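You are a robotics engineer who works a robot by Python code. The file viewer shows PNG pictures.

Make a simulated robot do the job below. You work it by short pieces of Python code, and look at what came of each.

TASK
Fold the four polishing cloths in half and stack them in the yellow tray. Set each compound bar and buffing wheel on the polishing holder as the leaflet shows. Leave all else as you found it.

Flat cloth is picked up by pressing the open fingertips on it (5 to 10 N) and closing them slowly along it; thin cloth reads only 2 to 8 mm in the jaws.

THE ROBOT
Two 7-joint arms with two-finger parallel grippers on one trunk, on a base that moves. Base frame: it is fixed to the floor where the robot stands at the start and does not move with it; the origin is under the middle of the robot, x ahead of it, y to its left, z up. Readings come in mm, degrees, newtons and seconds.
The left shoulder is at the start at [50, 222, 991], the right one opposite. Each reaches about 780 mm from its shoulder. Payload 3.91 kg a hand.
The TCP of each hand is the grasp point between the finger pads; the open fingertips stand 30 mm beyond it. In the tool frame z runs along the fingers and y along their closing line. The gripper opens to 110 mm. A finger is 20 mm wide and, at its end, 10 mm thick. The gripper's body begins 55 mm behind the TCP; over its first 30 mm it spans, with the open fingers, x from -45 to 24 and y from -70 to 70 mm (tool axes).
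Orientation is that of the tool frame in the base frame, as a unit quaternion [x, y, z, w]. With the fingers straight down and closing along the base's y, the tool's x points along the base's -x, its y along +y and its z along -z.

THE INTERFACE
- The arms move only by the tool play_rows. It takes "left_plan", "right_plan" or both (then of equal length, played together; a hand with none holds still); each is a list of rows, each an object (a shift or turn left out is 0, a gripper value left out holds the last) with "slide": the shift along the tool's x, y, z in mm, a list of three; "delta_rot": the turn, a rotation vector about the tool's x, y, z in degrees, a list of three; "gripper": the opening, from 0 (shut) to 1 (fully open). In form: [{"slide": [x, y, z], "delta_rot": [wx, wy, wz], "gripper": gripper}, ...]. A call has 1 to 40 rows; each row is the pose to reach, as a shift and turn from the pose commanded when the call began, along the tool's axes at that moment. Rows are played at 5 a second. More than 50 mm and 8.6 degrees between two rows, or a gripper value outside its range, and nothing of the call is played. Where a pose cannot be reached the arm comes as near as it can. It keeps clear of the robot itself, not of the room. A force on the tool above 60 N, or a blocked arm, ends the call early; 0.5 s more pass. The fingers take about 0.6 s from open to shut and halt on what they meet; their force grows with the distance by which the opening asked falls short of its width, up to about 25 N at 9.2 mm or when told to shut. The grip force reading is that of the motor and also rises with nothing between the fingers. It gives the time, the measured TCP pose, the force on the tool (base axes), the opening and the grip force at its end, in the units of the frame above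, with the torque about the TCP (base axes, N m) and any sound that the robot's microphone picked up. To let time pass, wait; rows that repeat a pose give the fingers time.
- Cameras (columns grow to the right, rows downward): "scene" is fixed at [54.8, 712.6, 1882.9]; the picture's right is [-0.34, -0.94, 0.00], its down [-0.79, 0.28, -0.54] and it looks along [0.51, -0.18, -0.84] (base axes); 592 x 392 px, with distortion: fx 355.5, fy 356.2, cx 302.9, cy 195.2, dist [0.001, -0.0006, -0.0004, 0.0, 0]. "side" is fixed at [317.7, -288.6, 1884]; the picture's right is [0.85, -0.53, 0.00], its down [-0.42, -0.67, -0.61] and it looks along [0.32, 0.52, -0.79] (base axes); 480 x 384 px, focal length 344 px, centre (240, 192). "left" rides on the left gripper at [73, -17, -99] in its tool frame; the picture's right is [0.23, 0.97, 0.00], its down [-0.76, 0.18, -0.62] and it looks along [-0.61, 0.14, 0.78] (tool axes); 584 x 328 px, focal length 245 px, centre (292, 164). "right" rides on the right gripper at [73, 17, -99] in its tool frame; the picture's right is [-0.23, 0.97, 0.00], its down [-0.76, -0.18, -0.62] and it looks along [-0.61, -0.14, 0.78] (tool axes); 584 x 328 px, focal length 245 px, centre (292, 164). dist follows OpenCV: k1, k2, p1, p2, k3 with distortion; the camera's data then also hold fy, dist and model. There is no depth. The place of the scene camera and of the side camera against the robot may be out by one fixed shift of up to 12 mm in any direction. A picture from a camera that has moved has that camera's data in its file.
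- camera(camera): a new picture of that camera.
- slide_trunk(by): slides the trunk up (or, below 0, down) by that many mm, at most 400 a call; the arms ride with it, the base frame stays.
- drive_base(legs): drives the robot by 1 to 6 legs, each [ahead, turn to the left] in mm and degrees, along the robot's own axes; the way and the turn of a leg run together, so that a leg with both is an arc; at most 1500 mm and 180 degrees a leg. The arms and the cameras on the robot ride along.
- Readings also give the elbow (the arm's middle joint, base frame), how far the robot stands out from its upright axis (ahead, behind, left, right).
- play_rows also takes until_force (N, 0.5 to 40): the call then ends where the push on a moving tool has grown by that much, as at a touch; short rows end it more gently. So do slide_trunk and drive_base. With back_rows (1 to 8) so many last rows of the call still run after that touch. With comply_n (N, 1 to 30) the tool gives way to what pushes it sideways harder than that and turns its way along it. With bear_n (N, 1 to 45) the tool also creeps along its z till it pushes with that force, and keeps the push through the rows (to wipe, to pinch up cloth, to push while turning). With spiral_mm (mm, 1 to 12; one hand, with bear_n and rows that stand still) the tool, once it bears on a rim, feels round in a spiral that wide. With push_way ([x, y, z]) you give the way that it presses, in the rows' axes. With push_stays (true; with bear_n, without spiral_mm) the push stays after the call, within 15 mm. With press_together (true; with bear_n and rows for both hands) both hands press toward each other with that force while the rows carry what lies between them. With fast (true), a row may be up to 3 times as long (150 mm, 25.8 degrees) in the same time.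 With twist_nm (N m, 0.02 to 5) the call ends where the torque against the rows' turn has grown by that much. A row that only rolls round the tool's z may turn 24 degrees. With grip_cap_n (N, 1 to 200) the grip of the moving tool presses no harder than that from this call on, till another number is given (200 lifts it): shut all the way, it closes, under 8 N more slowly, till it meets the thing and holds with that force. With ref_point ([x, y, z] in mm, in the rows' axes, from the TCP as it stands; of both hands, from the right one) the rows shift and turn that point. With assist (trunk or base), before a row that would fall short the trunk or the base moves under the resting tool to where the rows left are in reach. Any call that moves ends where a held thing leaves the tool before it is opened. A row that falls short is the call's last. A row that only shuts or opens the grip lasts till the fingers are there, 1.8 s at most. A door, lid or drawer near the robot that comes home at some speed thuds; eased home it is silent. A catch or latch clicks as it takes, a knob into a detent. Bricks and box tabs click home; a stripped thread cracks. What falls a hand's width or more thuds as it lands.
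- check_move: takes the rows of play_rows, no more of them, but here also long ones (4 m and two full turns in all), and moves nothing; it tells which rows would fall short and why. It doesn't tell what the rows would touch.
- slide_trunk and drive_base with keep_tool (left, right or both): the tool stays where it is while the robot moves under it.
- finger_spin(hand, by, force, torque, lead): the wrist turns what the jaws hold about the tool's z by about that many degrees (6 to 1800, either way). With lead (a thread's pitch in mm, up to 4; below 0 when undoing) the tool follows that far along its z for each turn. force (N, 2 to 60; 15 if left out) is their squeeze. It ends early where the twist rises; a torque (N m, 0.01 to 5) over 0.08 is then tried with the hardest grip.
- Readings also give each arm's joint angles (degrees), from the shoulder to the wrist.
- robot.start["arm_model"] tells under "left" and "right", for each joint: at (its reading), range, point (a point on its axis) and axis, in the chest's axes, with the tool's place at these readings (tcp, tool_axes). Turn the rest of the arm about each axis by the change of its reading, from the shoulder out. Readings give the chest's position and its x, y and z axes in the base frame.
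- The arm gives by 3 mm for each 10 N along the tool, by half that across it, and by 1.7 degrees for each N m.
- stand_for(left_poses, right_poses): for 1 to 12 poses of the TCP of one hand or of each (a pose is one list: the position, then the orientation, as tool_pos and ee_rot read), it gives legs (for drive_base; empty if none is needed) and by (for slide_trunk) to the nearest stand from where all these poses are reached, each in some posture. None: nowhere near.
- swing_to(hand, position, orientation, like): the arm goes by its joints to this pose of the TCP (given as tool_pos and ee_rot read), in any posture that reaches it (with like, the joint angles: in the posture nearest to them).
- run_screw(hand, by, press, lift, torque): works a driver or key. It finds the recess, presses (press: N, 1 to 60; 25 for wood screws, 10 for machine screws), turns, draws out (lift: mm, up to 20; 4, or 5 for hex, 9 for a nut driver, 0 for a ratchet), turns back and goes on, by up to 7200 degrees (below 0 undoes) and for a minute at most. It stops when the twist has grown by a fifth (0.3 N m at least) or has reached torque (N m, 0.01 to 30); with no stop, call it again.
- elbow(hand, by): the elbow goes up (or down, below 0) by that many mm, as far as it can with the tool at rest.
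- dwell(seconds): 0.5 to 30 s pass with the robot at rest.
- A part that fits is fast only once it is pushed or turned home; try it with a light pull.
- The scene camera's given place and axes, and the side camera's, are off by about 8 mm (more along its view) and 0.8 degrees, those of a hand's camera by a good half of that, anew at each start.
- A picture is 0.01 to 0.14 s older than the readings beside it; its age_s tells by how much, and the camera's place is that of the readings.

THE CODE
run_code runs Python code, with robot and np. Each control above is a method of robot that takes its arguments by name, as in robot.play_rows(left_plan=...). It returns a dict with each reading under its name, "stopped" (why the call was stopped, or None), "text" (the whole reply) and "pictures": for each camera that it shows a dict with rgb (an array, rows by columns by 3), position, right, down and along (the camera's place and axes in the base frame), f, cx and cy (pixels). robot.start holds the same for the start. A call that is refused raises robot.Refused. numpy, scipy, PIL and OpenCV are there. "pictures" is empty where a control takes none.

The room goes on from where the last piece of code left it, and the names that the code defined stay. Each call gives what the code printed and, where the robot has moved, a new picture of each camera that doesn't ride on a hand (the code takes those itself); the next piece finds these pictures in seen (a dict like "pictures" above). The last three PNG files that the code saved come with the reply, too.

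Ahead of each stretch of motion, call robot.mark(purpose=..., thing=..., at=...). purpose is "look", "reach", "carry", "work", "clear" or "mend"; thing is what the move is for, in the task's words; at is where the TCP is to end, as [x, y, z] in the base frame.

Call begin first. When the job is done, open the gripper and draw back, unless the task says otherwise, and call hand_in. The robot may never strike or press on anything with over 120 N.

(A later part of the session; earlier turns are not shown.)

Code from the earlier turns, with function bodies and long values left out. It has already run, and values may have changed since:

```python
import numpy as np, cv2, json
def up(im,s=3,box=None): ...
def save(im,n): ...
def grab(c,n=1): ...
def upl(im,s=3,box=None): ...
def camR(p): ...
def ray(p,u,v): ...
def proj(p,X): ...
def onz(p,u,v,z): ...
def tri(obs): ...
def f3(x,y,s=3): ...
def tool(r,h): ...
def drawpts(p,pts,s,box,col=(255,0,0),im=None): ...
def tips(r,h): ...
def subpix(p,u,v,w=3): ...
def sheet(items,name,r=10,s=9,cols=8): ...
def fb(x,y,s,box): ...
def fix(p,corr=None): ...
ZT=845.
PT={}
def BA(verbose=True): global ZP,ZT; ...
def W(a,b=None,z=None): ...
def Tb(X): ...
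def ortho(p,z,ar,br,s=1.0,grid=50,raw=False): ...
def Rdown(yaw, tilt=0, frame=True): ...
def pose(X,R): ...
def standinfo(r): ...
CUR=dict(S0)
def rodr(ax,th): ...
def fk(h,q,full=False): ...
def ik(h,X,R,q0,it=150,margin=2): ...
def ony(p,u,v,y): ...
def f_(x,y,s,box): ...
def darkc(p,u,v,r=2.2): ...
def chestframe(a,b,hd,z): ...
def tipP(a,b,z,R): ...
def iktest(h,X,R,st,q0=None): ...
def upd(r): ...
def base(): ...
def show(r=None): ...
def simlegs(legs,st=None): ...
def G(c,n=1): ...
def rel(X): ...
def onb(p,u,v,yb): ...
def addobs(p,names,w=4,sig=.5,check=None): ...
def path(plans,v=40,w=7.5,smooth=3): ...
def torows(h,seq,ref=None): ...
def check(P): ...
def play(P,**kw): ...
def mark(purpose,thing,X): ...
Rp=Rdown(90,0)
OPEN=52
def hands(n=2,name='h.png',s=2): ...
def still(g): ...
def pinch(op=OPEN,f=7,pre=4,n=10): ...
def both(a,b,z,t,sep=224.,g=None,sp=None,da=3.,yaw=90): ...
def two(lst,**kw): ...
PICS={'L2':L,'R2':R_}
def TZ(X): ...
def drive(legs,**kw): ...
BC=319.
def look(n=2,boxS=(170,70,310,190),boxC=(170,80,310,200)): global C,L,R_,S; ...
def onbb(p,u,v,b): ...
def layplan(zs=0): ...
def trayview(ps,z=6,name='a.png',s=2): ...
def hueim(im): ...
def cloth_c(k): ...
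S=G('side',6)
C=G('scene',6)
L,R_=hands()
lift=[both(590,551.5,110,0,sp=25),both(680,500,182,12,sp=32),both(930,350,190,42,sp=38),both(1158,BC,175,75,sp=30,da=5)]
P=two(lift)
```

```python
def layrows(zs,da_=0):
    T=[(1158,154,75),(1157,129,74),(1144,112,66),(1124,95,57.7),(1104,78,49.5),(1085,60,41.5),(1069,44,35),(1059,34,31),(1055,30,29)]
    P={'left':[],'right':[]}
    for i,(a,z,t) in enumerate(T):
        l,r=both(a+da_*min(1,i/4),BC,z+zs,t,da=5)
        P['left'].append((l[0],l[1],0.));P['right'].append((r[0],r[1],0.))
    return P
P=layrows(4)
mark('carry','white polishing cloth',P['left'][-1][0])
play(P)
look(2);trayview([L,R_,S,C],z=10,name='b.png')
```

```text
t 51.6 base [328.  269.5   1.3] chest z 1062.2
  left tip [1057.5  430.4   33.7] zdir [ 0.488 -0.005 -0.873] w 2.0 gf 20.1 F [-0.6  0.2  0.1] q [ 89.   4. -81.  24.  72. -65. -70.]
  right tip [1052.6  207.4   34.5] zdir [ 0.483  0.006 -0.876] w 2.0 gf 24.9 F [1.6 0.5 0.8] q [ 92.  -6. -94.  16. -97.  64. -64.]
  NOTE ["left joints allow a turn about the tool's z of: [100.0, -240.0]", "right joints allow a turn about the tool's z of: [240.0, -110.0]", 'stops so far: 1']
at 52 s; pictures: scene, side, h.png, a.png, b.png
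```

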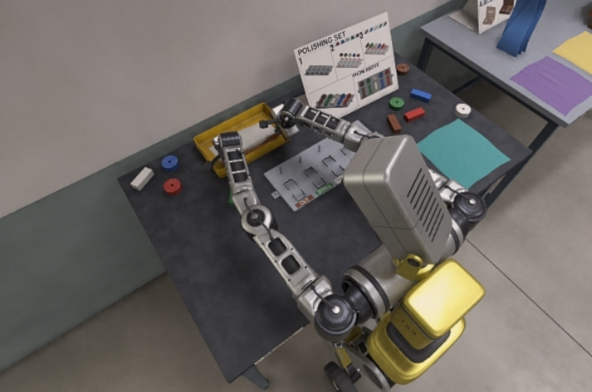

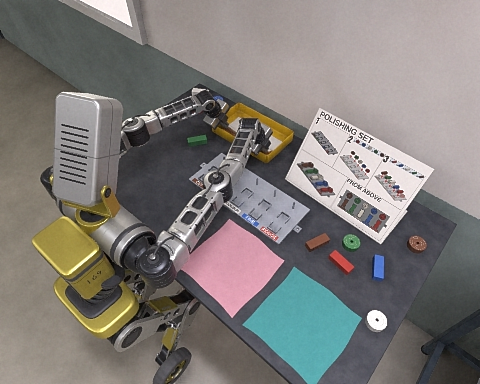

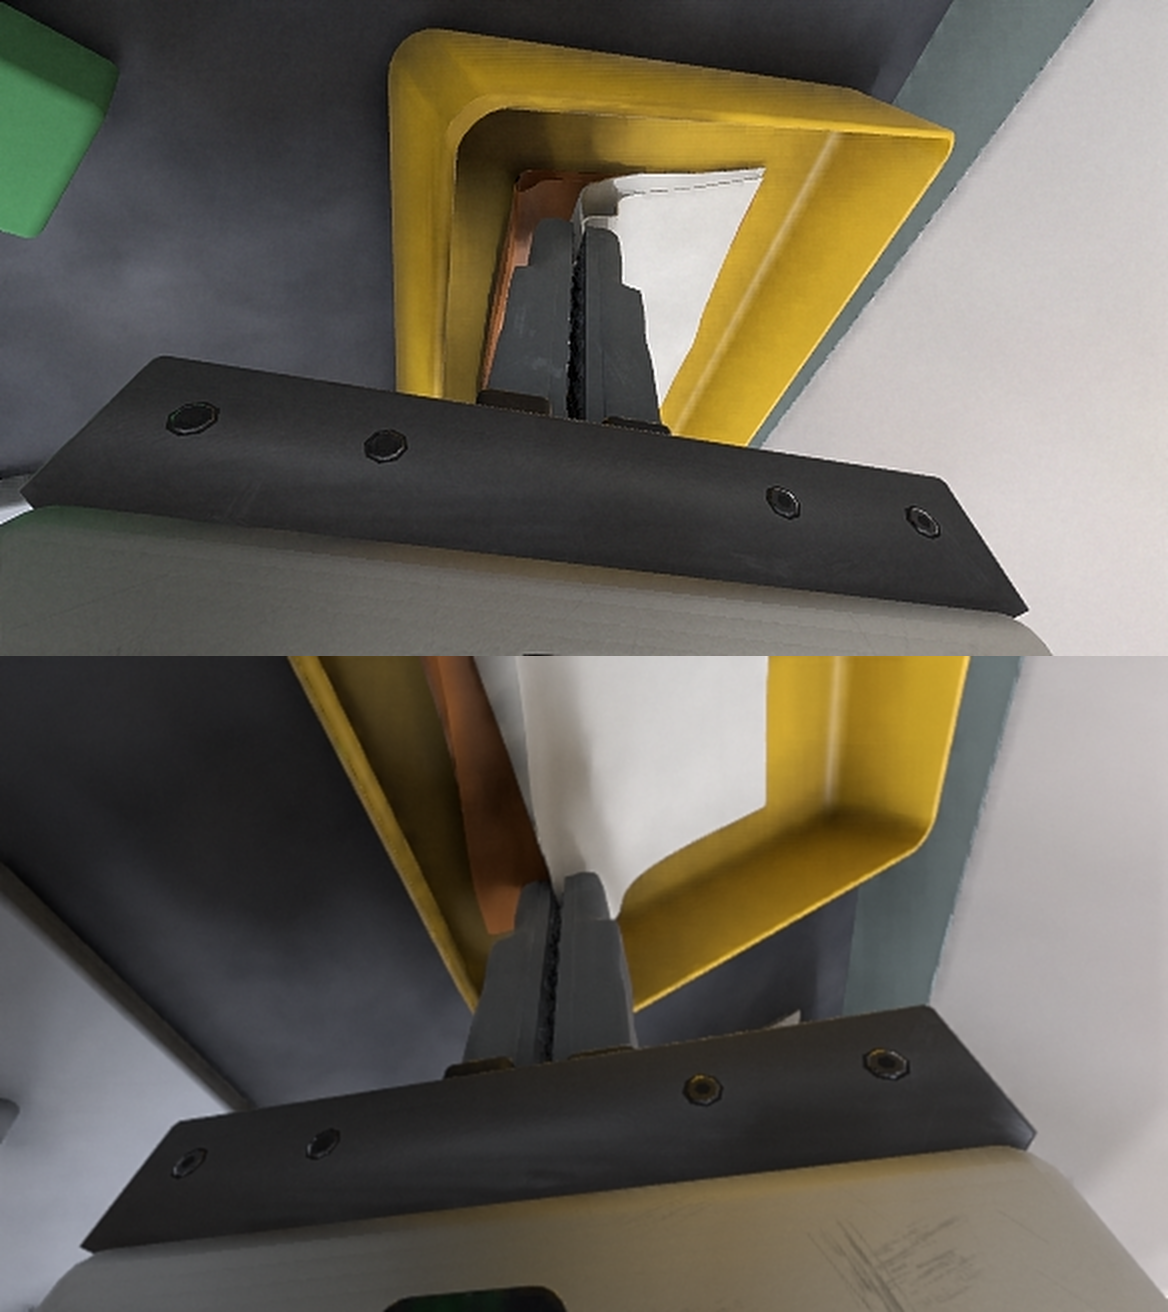

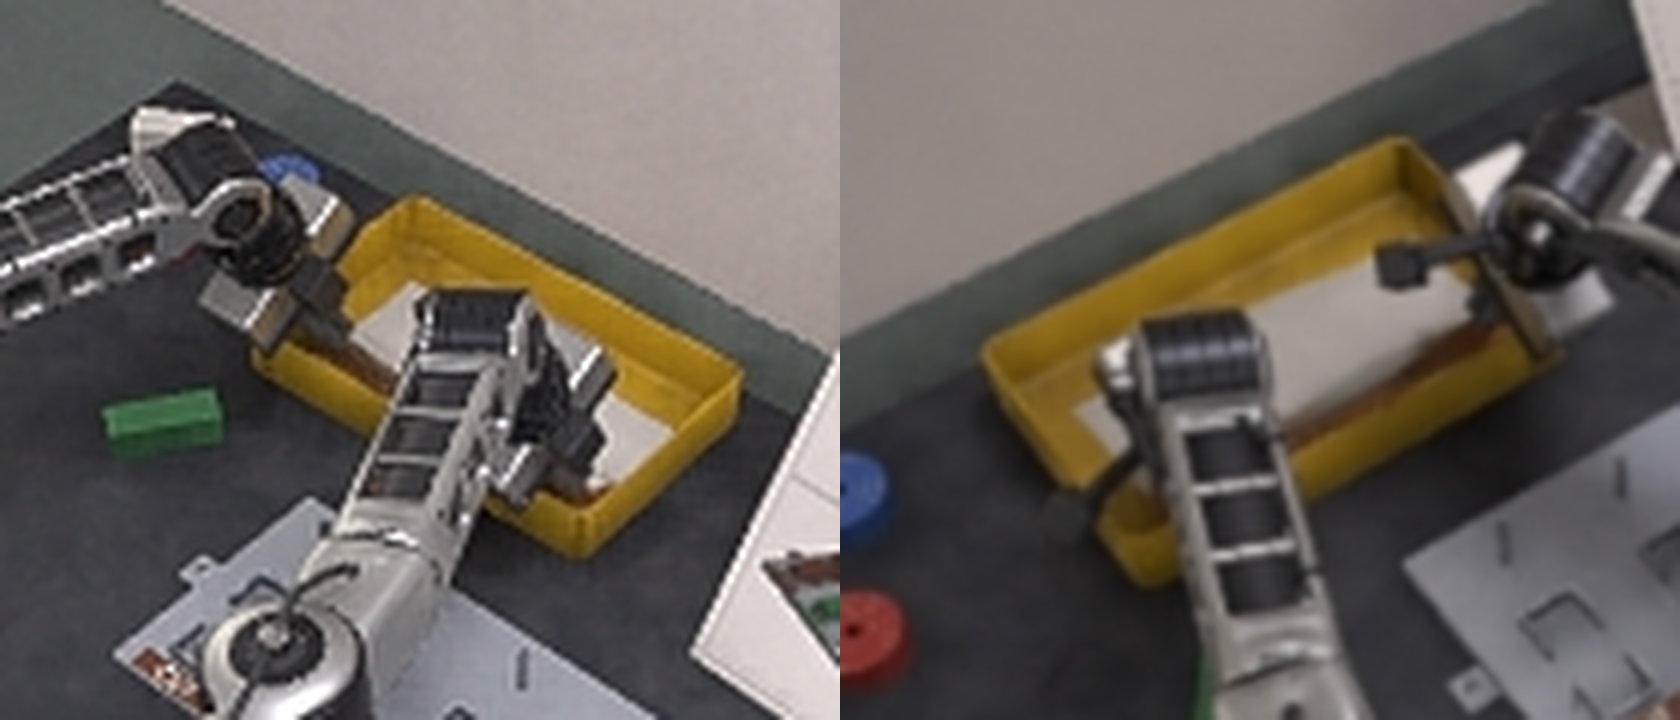

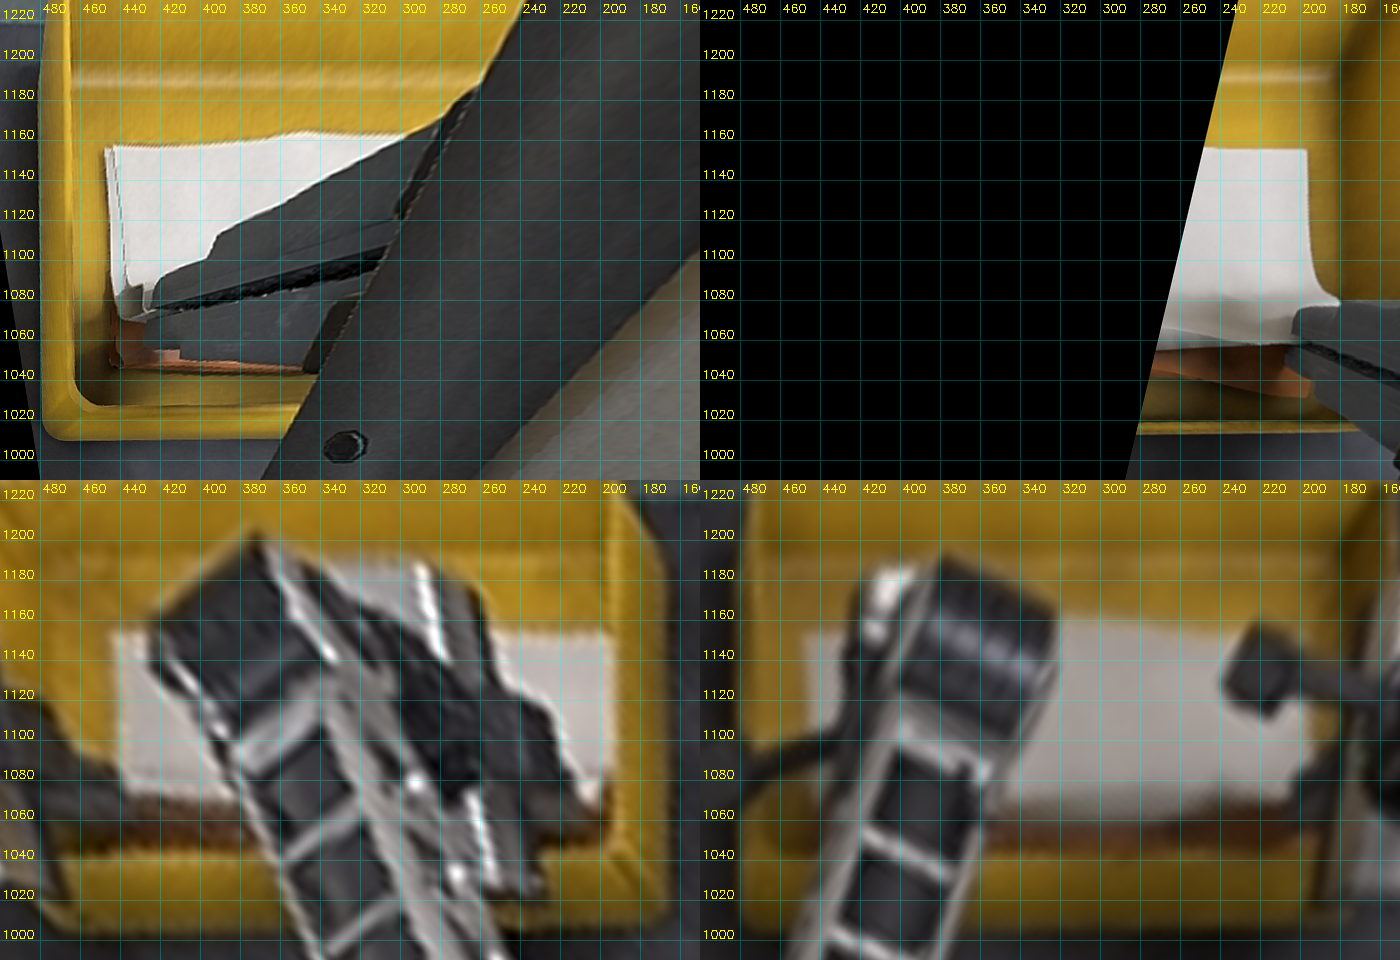

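```python
def release(zs,endb=BC,da_=0):
    a0=1055+da_;z0=30+zs
    P={'left':[],'right':[]}
    T=[(a0+1,BC,z0+1,29,8),(a0+1,BC,z0+3,29,14),(a0-6,BC,z0+18,28,16),(a0-17,BC,z0+38,27,17),(a0-38,BC,z0+57,24,24),(990,(2*BC+endb)/3,108,21,33),(965,(BC+4*endb)/5,119,18,42),(955,endb,122,17,46)]
    for a,b,z,t,g in T:
        l,r=both(a,b,z,t,da=4)
        P['left'].append((l[0],l[1],g));P['right'].append((r[0],r[1],g))
    return P
P=release(4,300)
mark('clear','white polishing cloth',P['left'][-1][0])
play(P)
look(2);PICS['L5']=L;PICS['R5']=R_
ca,cb=cloth_c('pk')
P=two([both(ca+40,cb+30,65,0,g=OPEN),both(ca,cb,25,0,g=OPEN,sp=28),both(ca,cb,6.5,0,sp=18)])
check(P)
```

```text
t 53.6 base [328.  269.5   1.3] chest z 1061.1
  left tip [957.1 412.8 122.4] zdir [ 0.292  0.005 -0.956] w 45.9 gf 0.0 F [ 0.8  0.4 -0.7] q [ 99.  16. -81.  54.  80. -91. -54.]
  right tip [952.1 188.3 122.5] zdir [ 0.297 -0.002 -0.955] w 45.9 gf 0.2 F [ 0.8 -1.6 -0.6] q [105.  14. -94.  56. -90.  86. -47.]
  NOTE ["left joints allow a turn about the tool's z of: [110.0, -230.0]", "right joints allow a turn about the tool's z of: [220.0, -120.0]", 'stops so far: 1']
18 rows: every row is in reach
at 54 s; pictures: scene, side, h.png, a.png
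```

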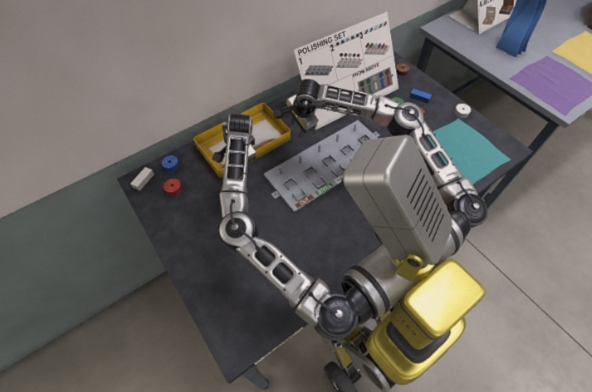

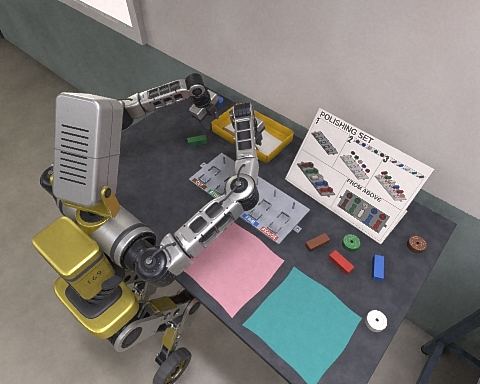

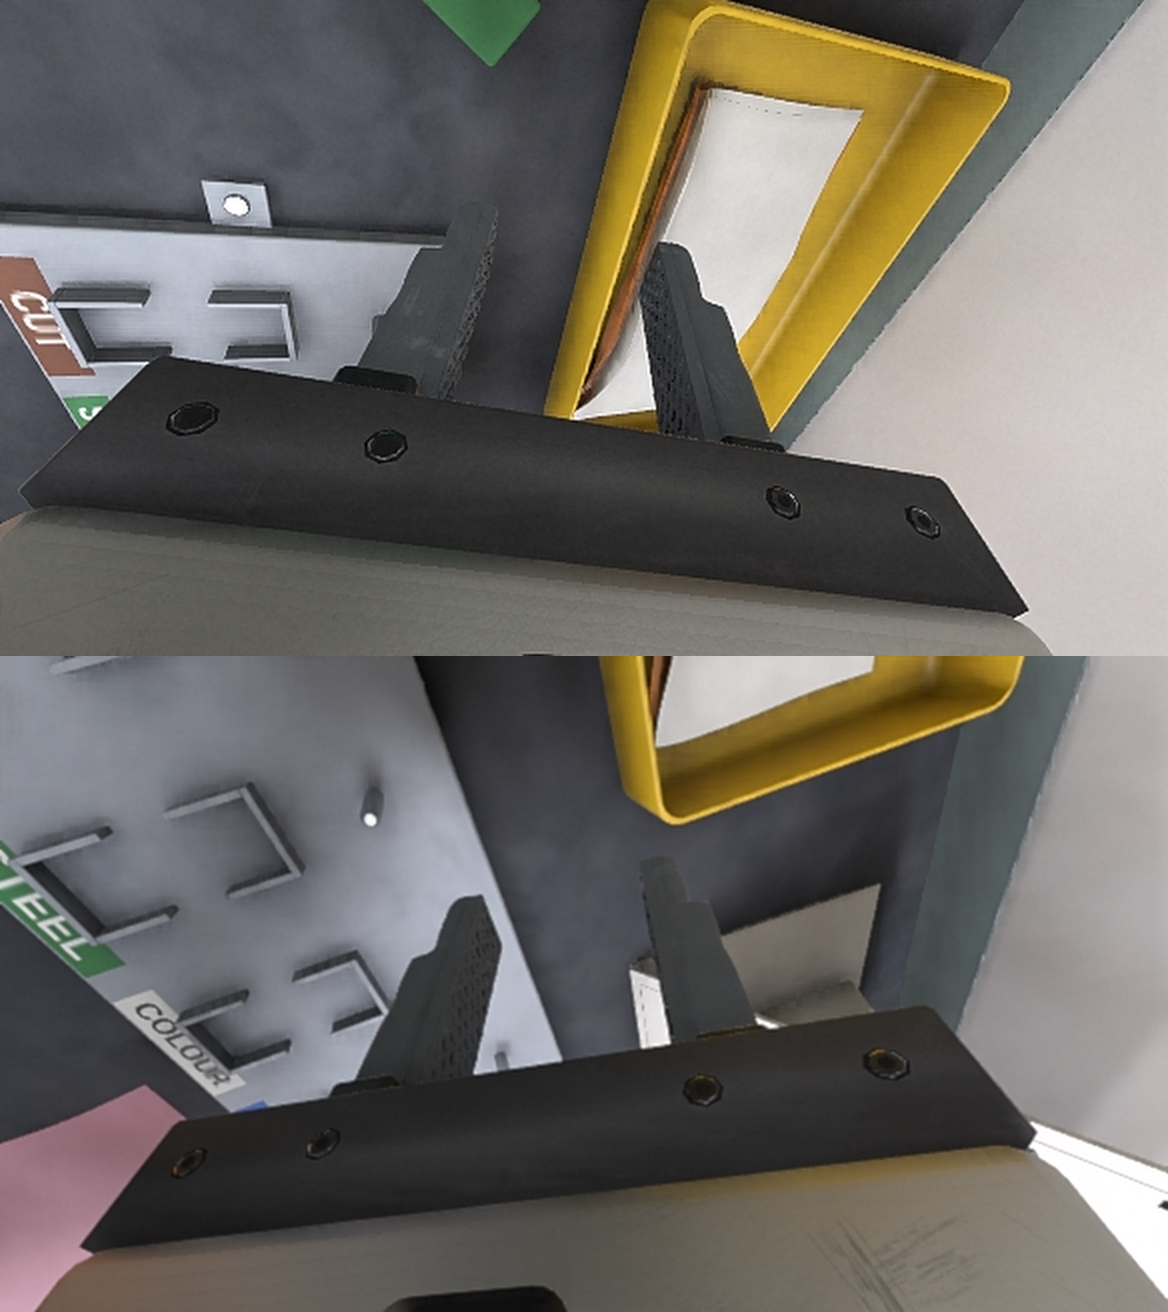

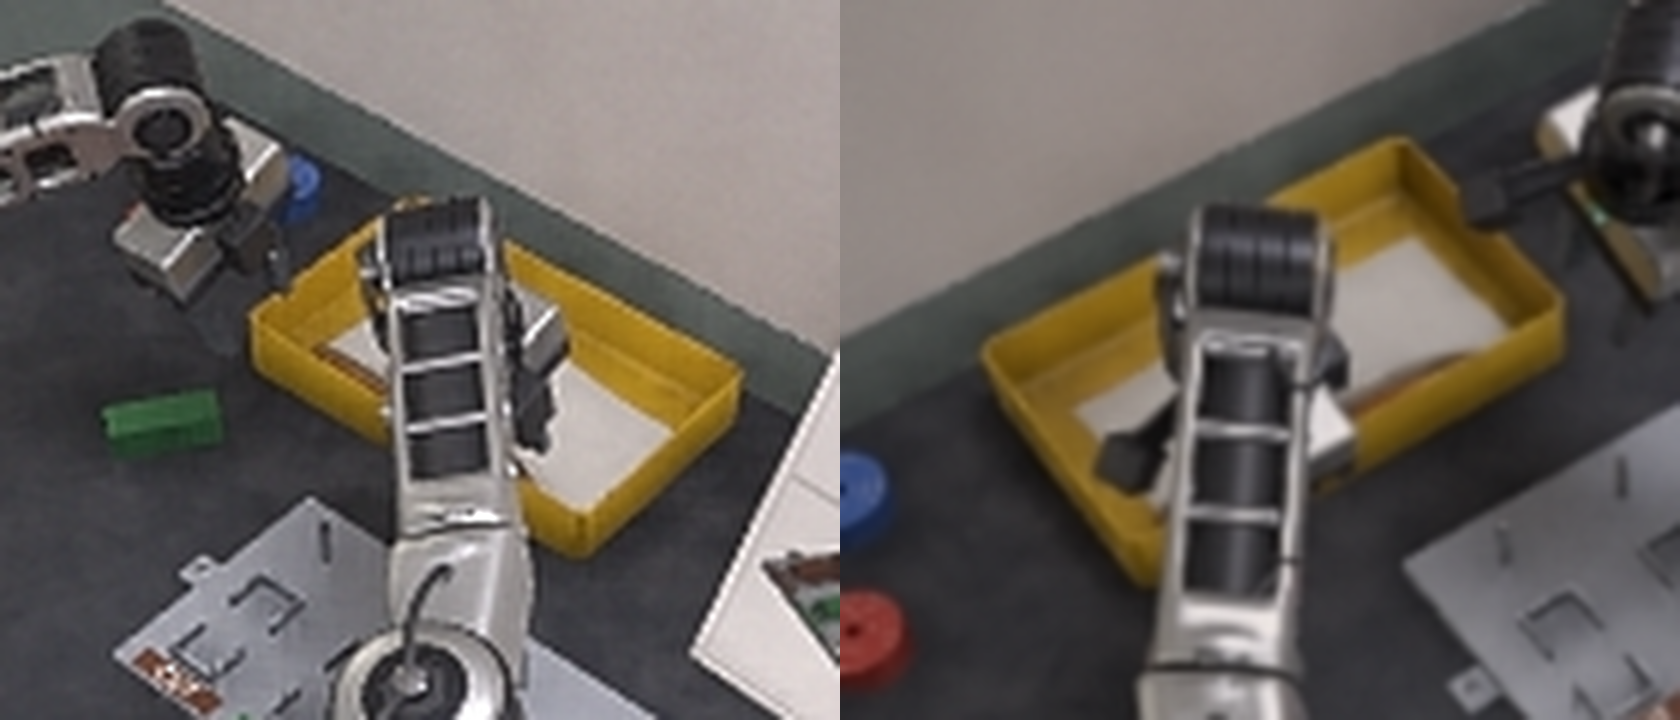

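```python
mark('reach','pink polishing cloth',P['left'][-1][0])
r=play(P)
L,R_=hands(name='b.png');PICS['L6']=L;PICS['R6']=R_
addobs(L,['pk_nl','pk_fl'],sig=.7);addobs(R_,['pk_nr','pk_fr','te_nl','te_fl'],sig=.7)
ok=r['stopped'] is None and all(np.linalg.norm(tool(CUR,h)[0]-P[h][-1][0])<3 for h in P)
if ok:
    mark('work','pink polishing cloth',tipP(ca,cb+112,3,Rp))
    r=pinch(pre=3,n=9)
    L,R_=hands()
    S=G('side',4);C=G('scene',4);trayview([S,C],z=12,name='a.png')
    P=two([both(ca,cb,110,0,sp=25),both(690,60,182,12,sp=32),both(900,295,190,40,sp=38),both(1020,BC,186,56,sp=38,da=4),both(1158,BC,178,75,sp=30,da=5)]);check(P)
```

```text
t 57.6 base [328.  269.5   1.3] chest z 1060.7
  left tip [592.7  92.2   6.8] zdir [ 0.002  0.001 -1.   ] w 52.1 gf 0.0 F [ 0.6  0.  -0.5] q [ 89. -21. -86.  85.  88. -94.  15.]
  right tip [ 589.3 -131.1    7.4] zdir [ 0.001 -0.002 -1.   ] w 52.1 gf 0.1 F [ 0.8 -0.8  0.2] q [102. 107. -97. 132. -89.  96. -63.]
  NOTE ["left joints allow a turn about the tool's z of: [180.0, -160.0]", "right joints allow a turn about the tool's z of: [230.0, -100.0]", 'stops so far: 1']
pk_nl [-2.2 -0.4]; pk_fl [-1.3  0.8]; 
pk_nr [ 0.5 -0.4]; pk_fr [0.8 0.2]; te_nl [ 0.5 -0.6]; te_fl [-0.2  0.7]; 
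t 68.4 base [328.  269.5   1.3] chest z 1060.7
  left tip [591.8  92.3   3.1] zdir [ 0.001 -0.002 -1.   ] w 6.3 gf 2.4 F [-0.5  1.   6.8] q [ 88. -21. -87.  85.  88. -94.  15.]
  right tip [ 589.3 -130.3    3.5] zdir [-0.002 -0.004 -1.   ] w 2.3 gf 11.8 F [-0.4 -1.   6.8] q [101. 106. -97. 132. -90.  95. -63.]
['left_mean force: [-0.29, 0.12, 6.53]', 'right_mean force: [0.26, -0.7, 6.68]', "left joints allow a turn about the tool's z of: [180.0, -160.0]", "right joints allow a turn about the tool's z of: [230.0, -100.0]", 'stops so far: 1']
28 rows: every row is in reach
at 68 s; pictures: scene, side, b.png, h.png, a.png
```

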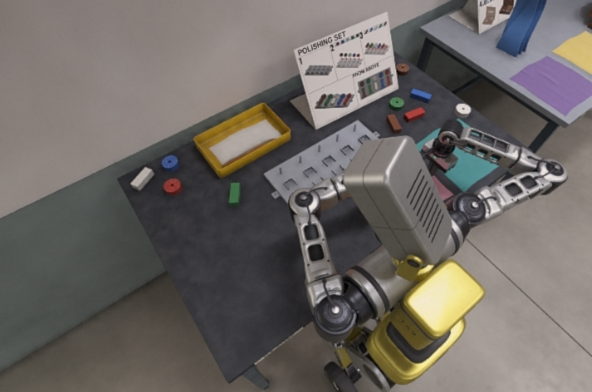

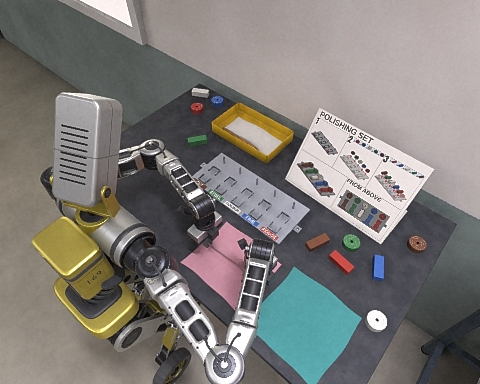

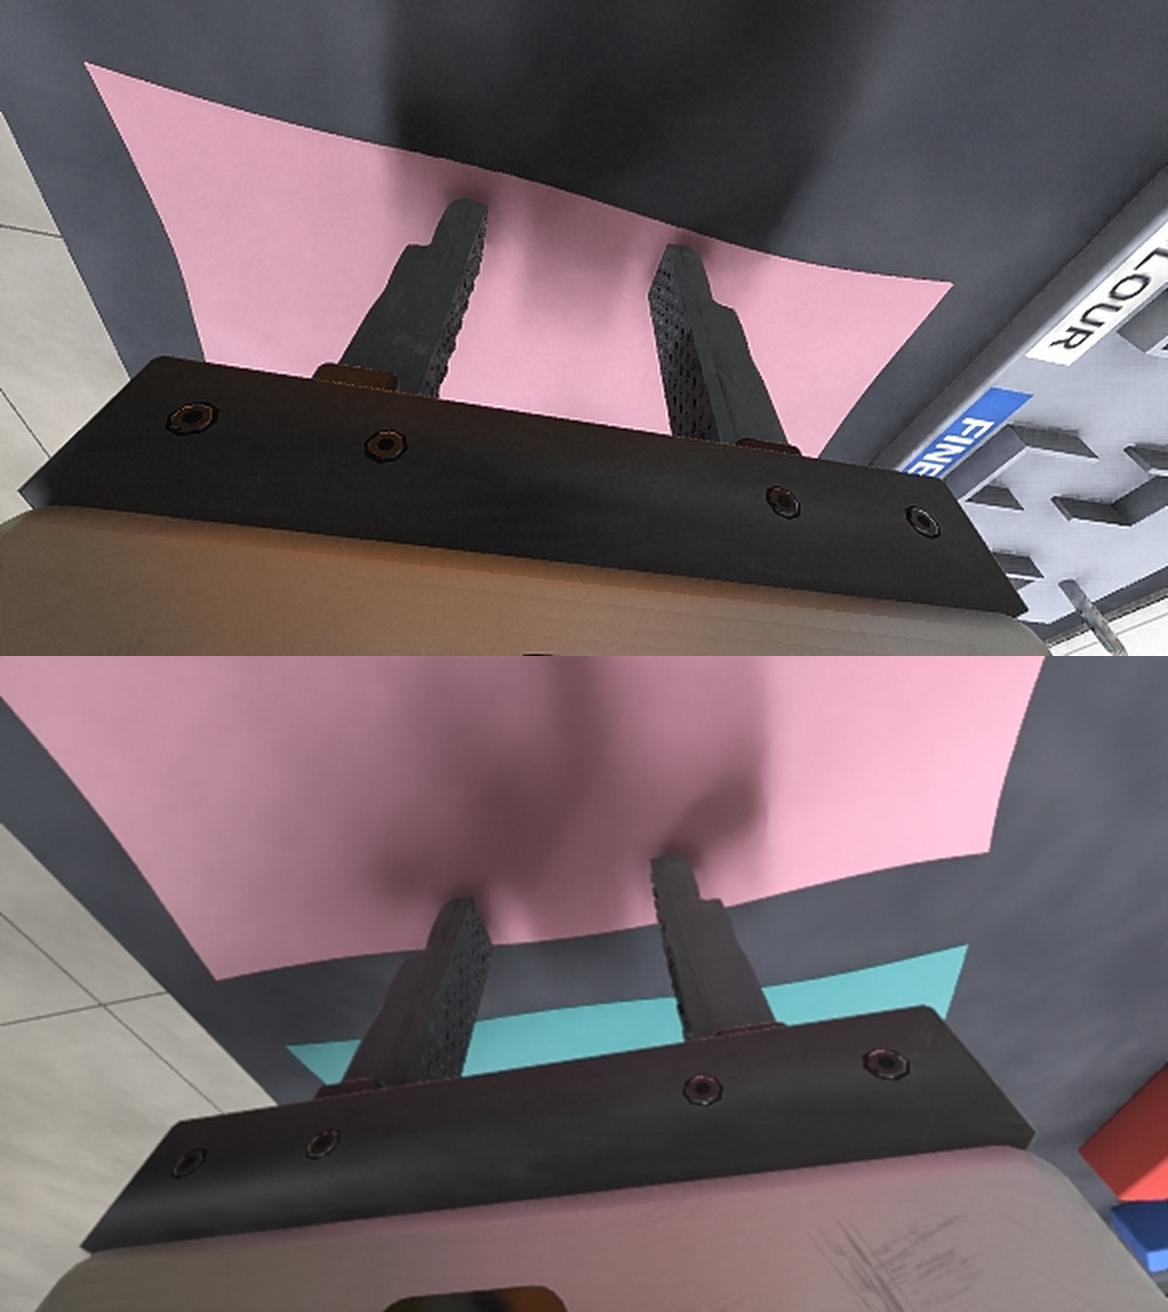

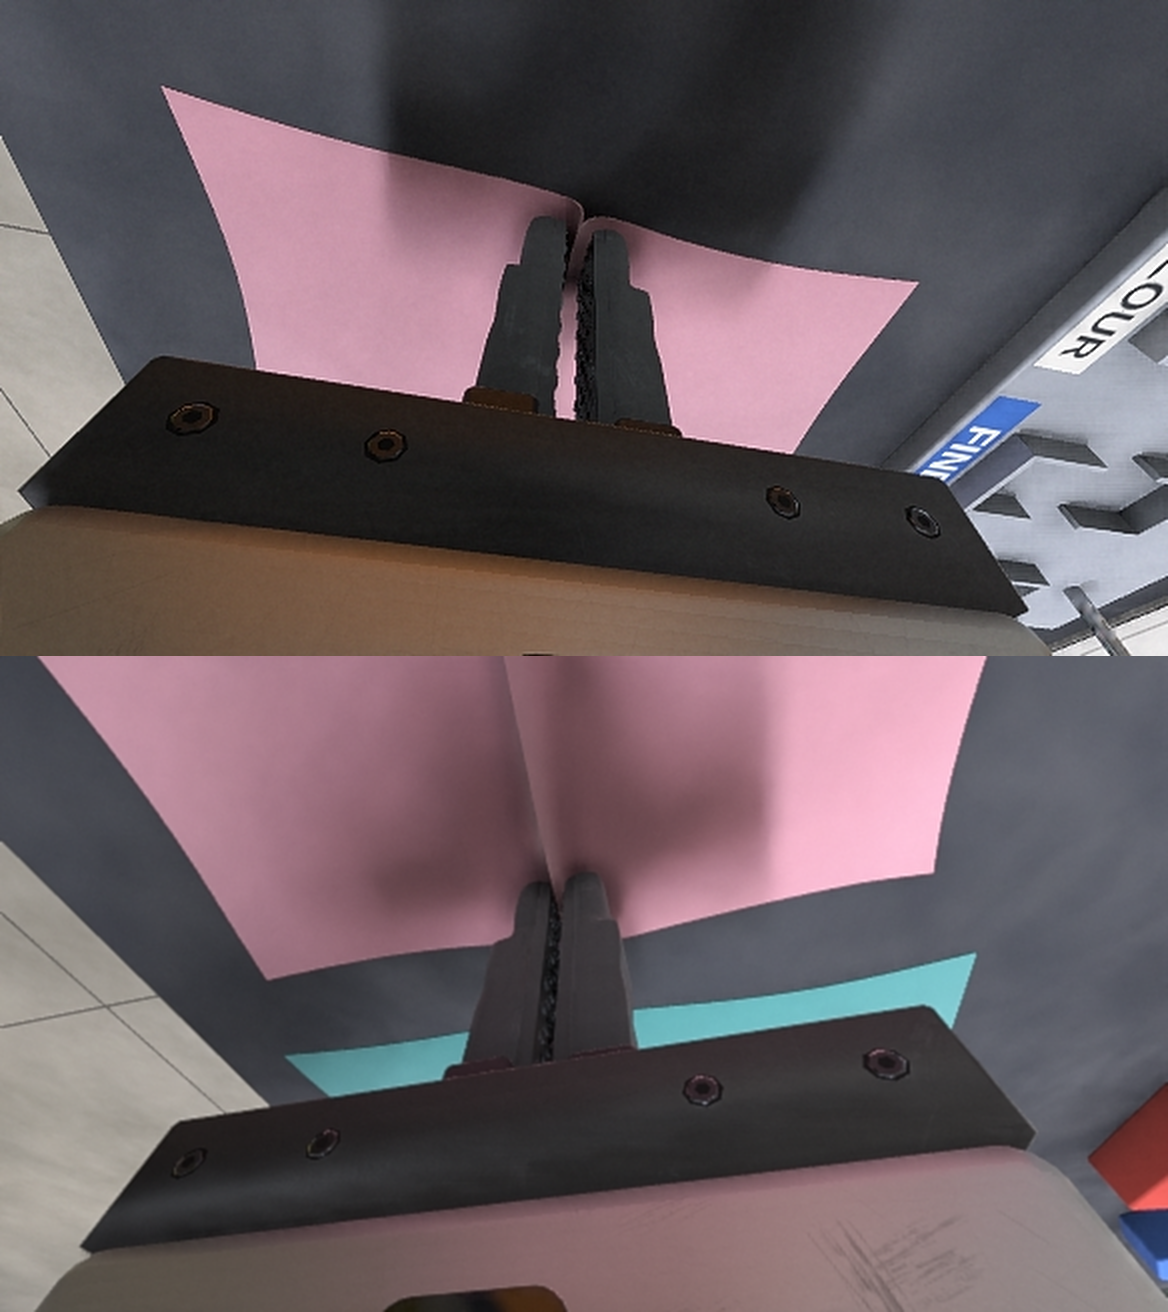

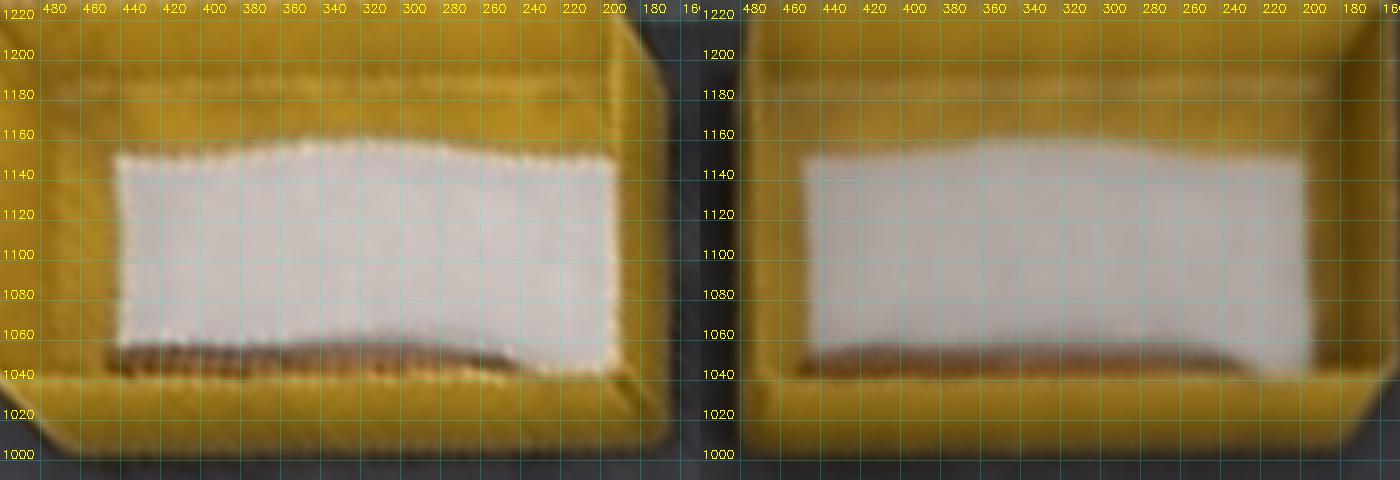

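```python
print(r['text'])
r2=robot.camera(camera='left');print(r2['text']);print(r2.keys())
```

```text
time: 68.4
left_tool_pos: [538.9, 261.3, 880.9]
left_ee_rot: [0.594, 0.804, 0.0, 0.001]
left_wrist_force: [-0.8, 0.8, 6.8]
left_mean force: [-0.29, 0.12, 6.53]
left_torque: [-0.12, 0.24, 0.05]
left_width: 6.3
left_grip_force: 2.4
left_joint angles: [88.1, -21.0, -86.8, 85.1, 87.9, -93.6, 14.9]
left_elbow: [508.0, 548.0, 1053.0]
right_tool_pos: [601.7, 47.8, 881.3]
right_ee_rot: [0.596, 0.803, -0.002, 0.001]
right_wrist_force: [-0.1, -1.1, 6.8]
right_mean force: [0.26, -0.7, 6.68]
right_torque: [0.08, 0.12, -0.16]
right_width: 2.3
right_grip_force: 11.8
right_joint angles: [101.4, 106.5, -97.0, 131.9, -89.9, 95.2, -63.0]
right_elbow: [381.9, -136.0, 1045.0]
left joints allow a turn about the tool's z of: [180.0, -160.0]
right joints allow a turn about the tool's z of: [230.0, -100.0]
trunk travel left (down, up): [-303.0, 179.0]
robot x, y, heading: [234.9, 353.6, 18.3]
stands out: [380.0, 290.0, 290.0, 570.0]
chest position: [233.3, 355.6, 1060.7]
chest axes: [[0.9496, 0.3135, 0.0008], [-0.3135, 0.9496, -0.0008], [-0.001, 0.0005, 1.0]]
stops so far: 1
taken
dict_keys(['stopped', 'text', 'taken', 'pictures'])
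at 68 s; pictures: none, as the robot has not moved
```

```python
r=upd(robot.play_rows(left_plan=[still(0)],right_plan=[still(0)]));show(r)
if min(CUR['left_grip_force'],CUR['right_grip_force'])>17 and min(CUR['left_width'],CUR['right_width'])>1.2:
    P=two([both(ca,cb,110,0,sp=25),both(690,60,184,12,sp=32),both(900,295,192,40,sp=38),both(1020,BC,188,56,sp=38,da=4),both(1158,BC,180,75,sp=30,da=5)])
    mark('carry','pink polishing cloth',P['left'][-1][0])
    play(P)
look(1)
```

```text
t 68.7 base [328.  269.5   1.3] chest z 1060.7
  left tip [591.8  92.3   3.1] zdir [ 0.001 -0.002 -1.   ] w 6.3 gf 2.7 F [-0.6  0.9  6.5] q [ 88. -21. -87.  85.  88. -94.  15.]
  right tip [ 589.3 -130.3    3.5] zdir [-0.002 -0.004 -1.   ] w 2.3 gf 12.0 F [-0.5 -0.9  6.9] q [101. 106. -97. 132. -90.  95. -63.]
at 69 s; pictures: scene, side, h.png, a.png
```

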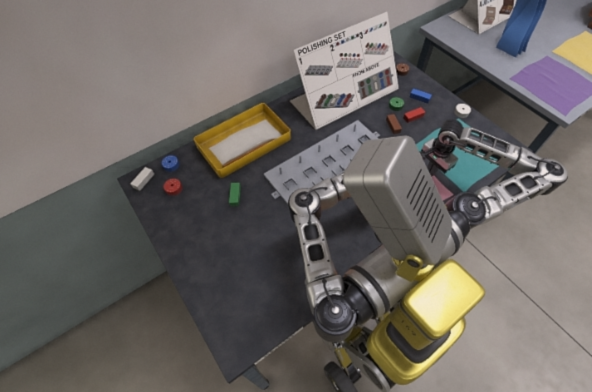

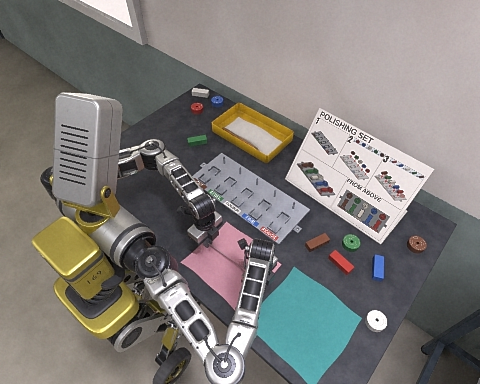

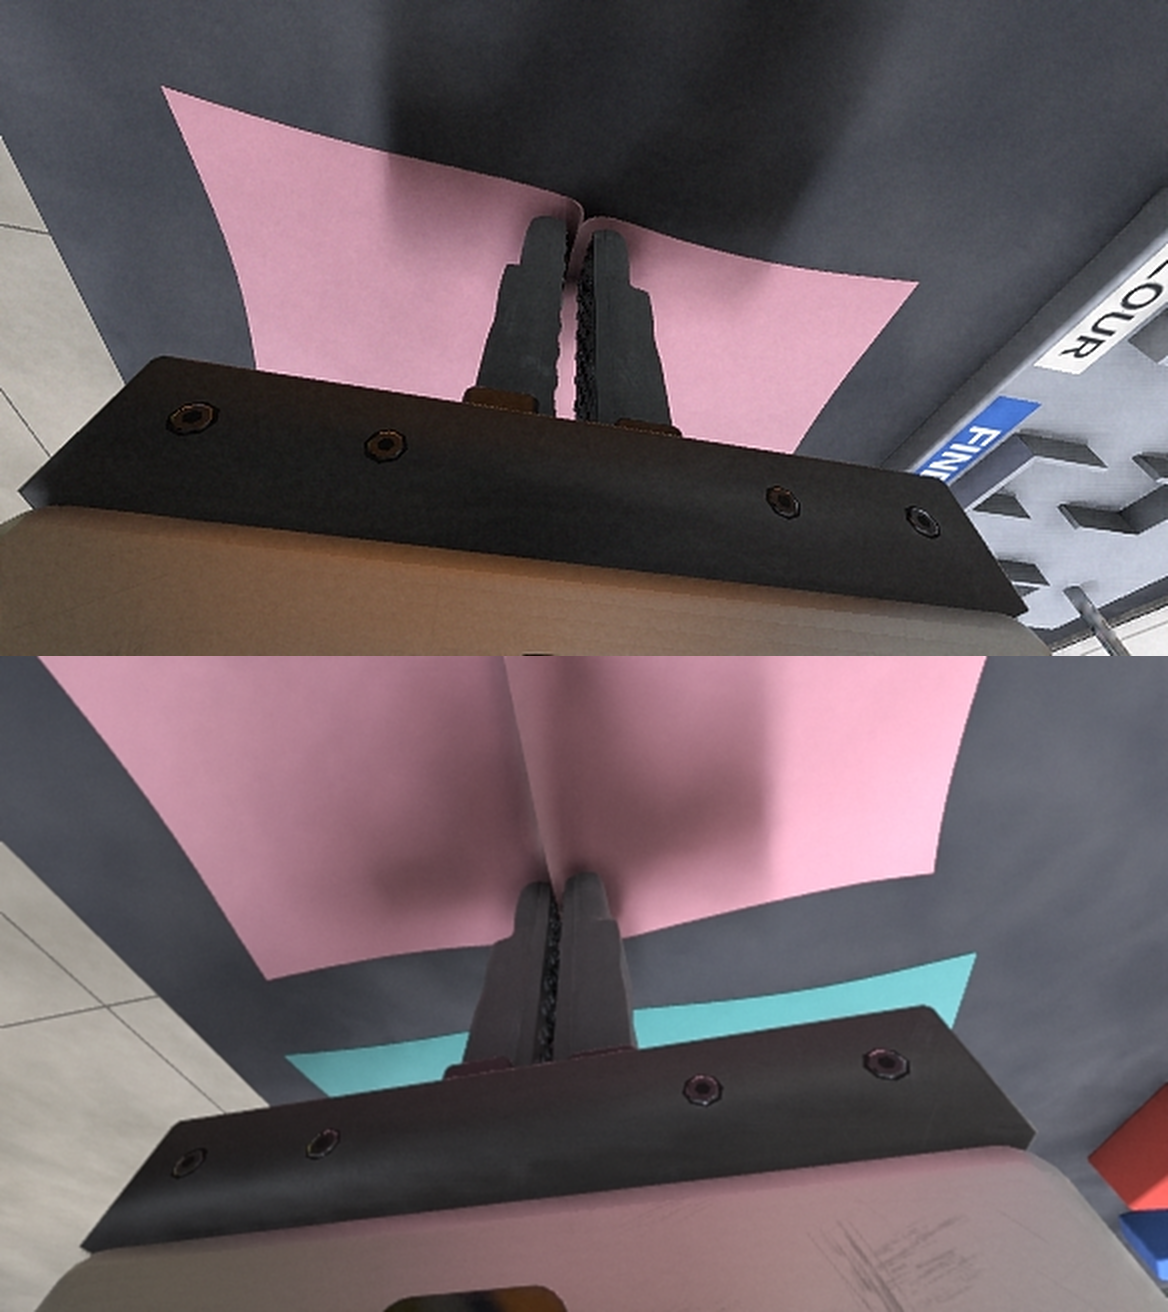

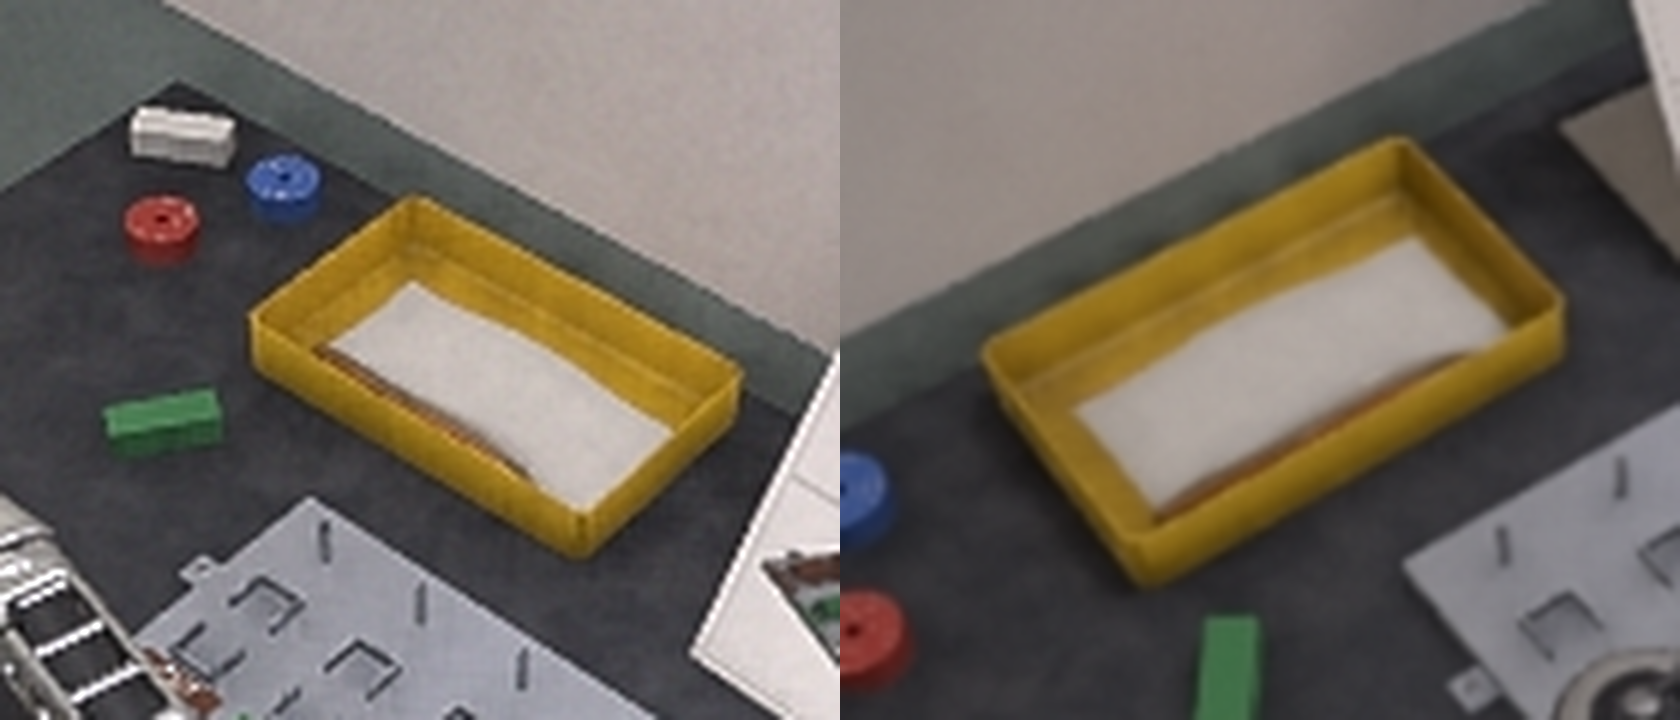

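```python
P=two([both(ca,cb,10,0,sp=4),both(ca,cb,35,0,sp=14)],smooth=1)
mark('carry','pink polishing cloth',P['left'][-1][0])
play(P)
L,R_=hands(1)
```

```text
t 70.1 base [328.  269.5   1.3] chest z 1060.7
  left tip [592.9  93.5  31.8] zdir [-0.006  0.001 -1.   ] w 2.0 gf 24.5 F [-1.8 -0.6 -2. ] q [ 91. -21. -83.  85.  90. -97.  15.]
  right tip [ 589.3 -130.8   32.3] zdir [ 0.002  0.004 -1.   ] w 2.3 gf 11.7 F [0.4 0.2 2. ] q [103. 106. -92. 131. -85. 100. -63.]
  NOTE ["left joints allow a turn about the tool's z of: [180.0, -150.0]", "right joints allow a turn about the tool's z of: [230.0, -100.0]", 'stops so far: 1']
at 70 s; pictures: scene, side, h.png
```

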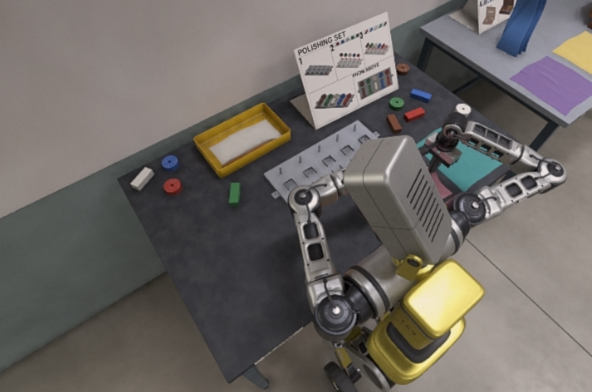

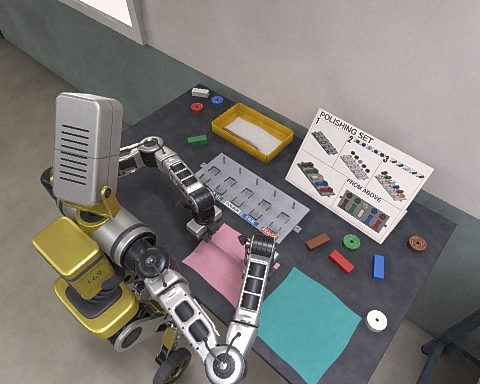

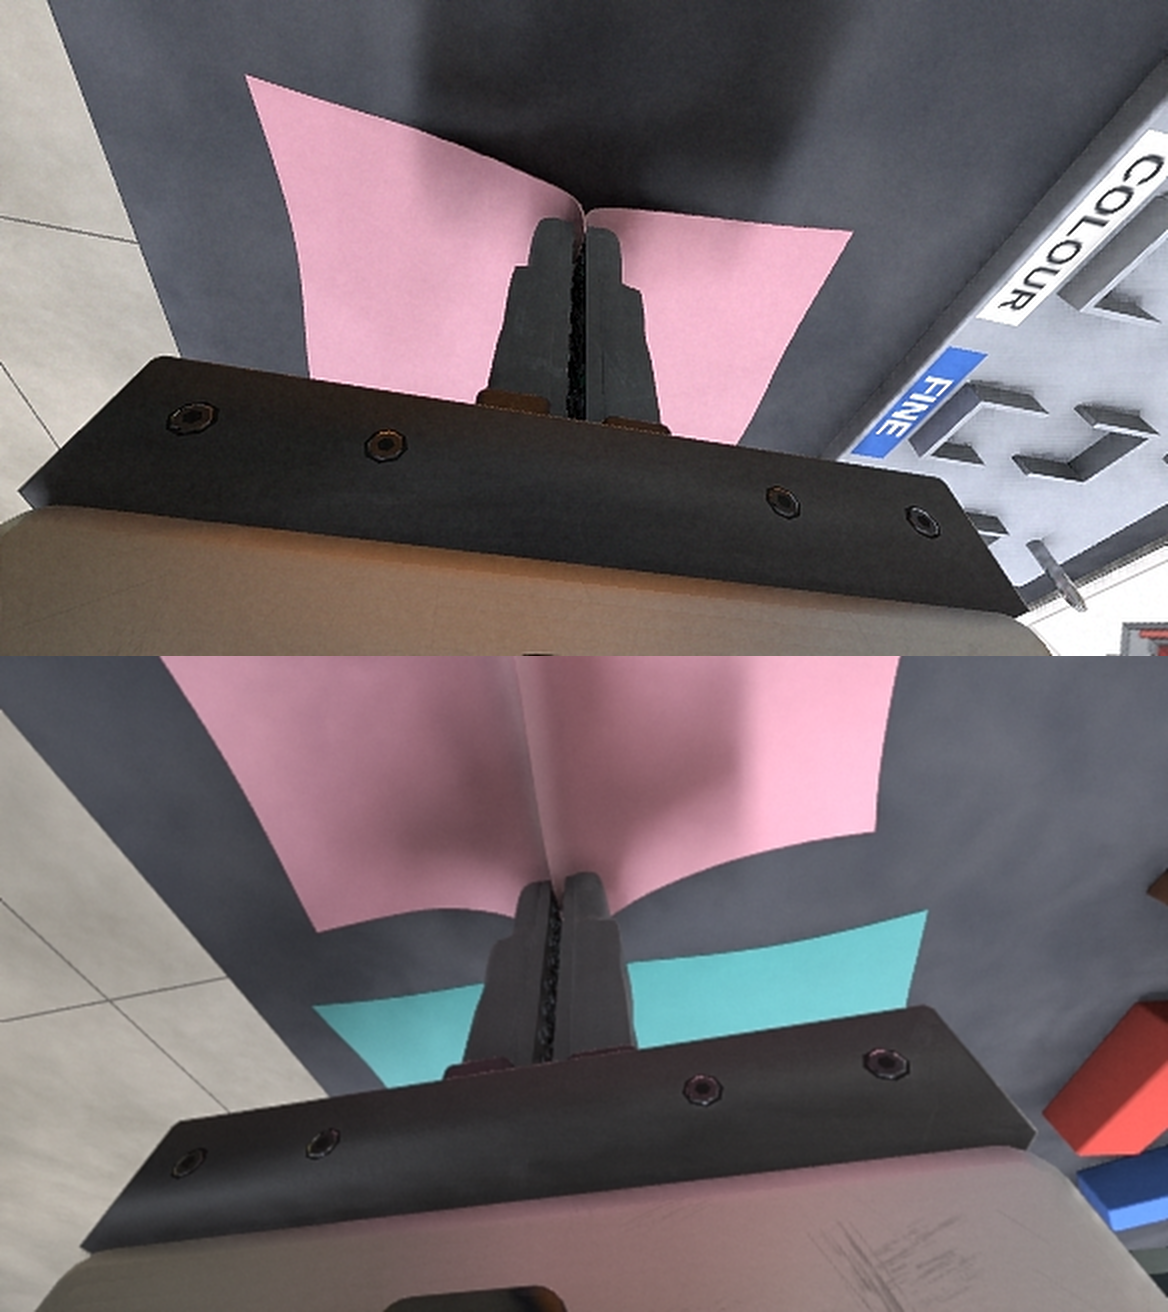

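```python
P=two([both(ca,cb,110,0,sp=28),both(690,60,182,12,sp=32),both(900,295,190,40,sp=38),both(1020,BC,186,56,sp=38,da=4),both(1158,BC,180,75,sp=30,da=5)])
mark('carry','pink polishing cloth',P['left'][-1][0])
play(P)
look(1)
```

```text
t 75.8 base [328.  269.5   1.3] chest z 1061.2
  left tip [1160.7  430.6  180.7] zdir [ 0.966 -0.001 -0.258] w 2.0 gf 25.0 F [ 1.5  0.6 -0.4] q [ 92.   5. -90.  26.  42. -26. -40.]
  right tip [1155.9  207.9  176.4] zdir [ 0.964 -0.003 -0.267] w 2.3 gf 11.7 F [-0.6  0.8 -1.7] q [  93.   -4.  -93.   20. -142.   31.  -31.]
  NOTE ["left joints allow a turn about the tool's z of: [140.0, -260.0]", "right joints allow a turn about the tool's z of: [210.0, -150.0]", 'stops so far: 1']
at 76 s; pictures: scene, side, h.png, a.png
```

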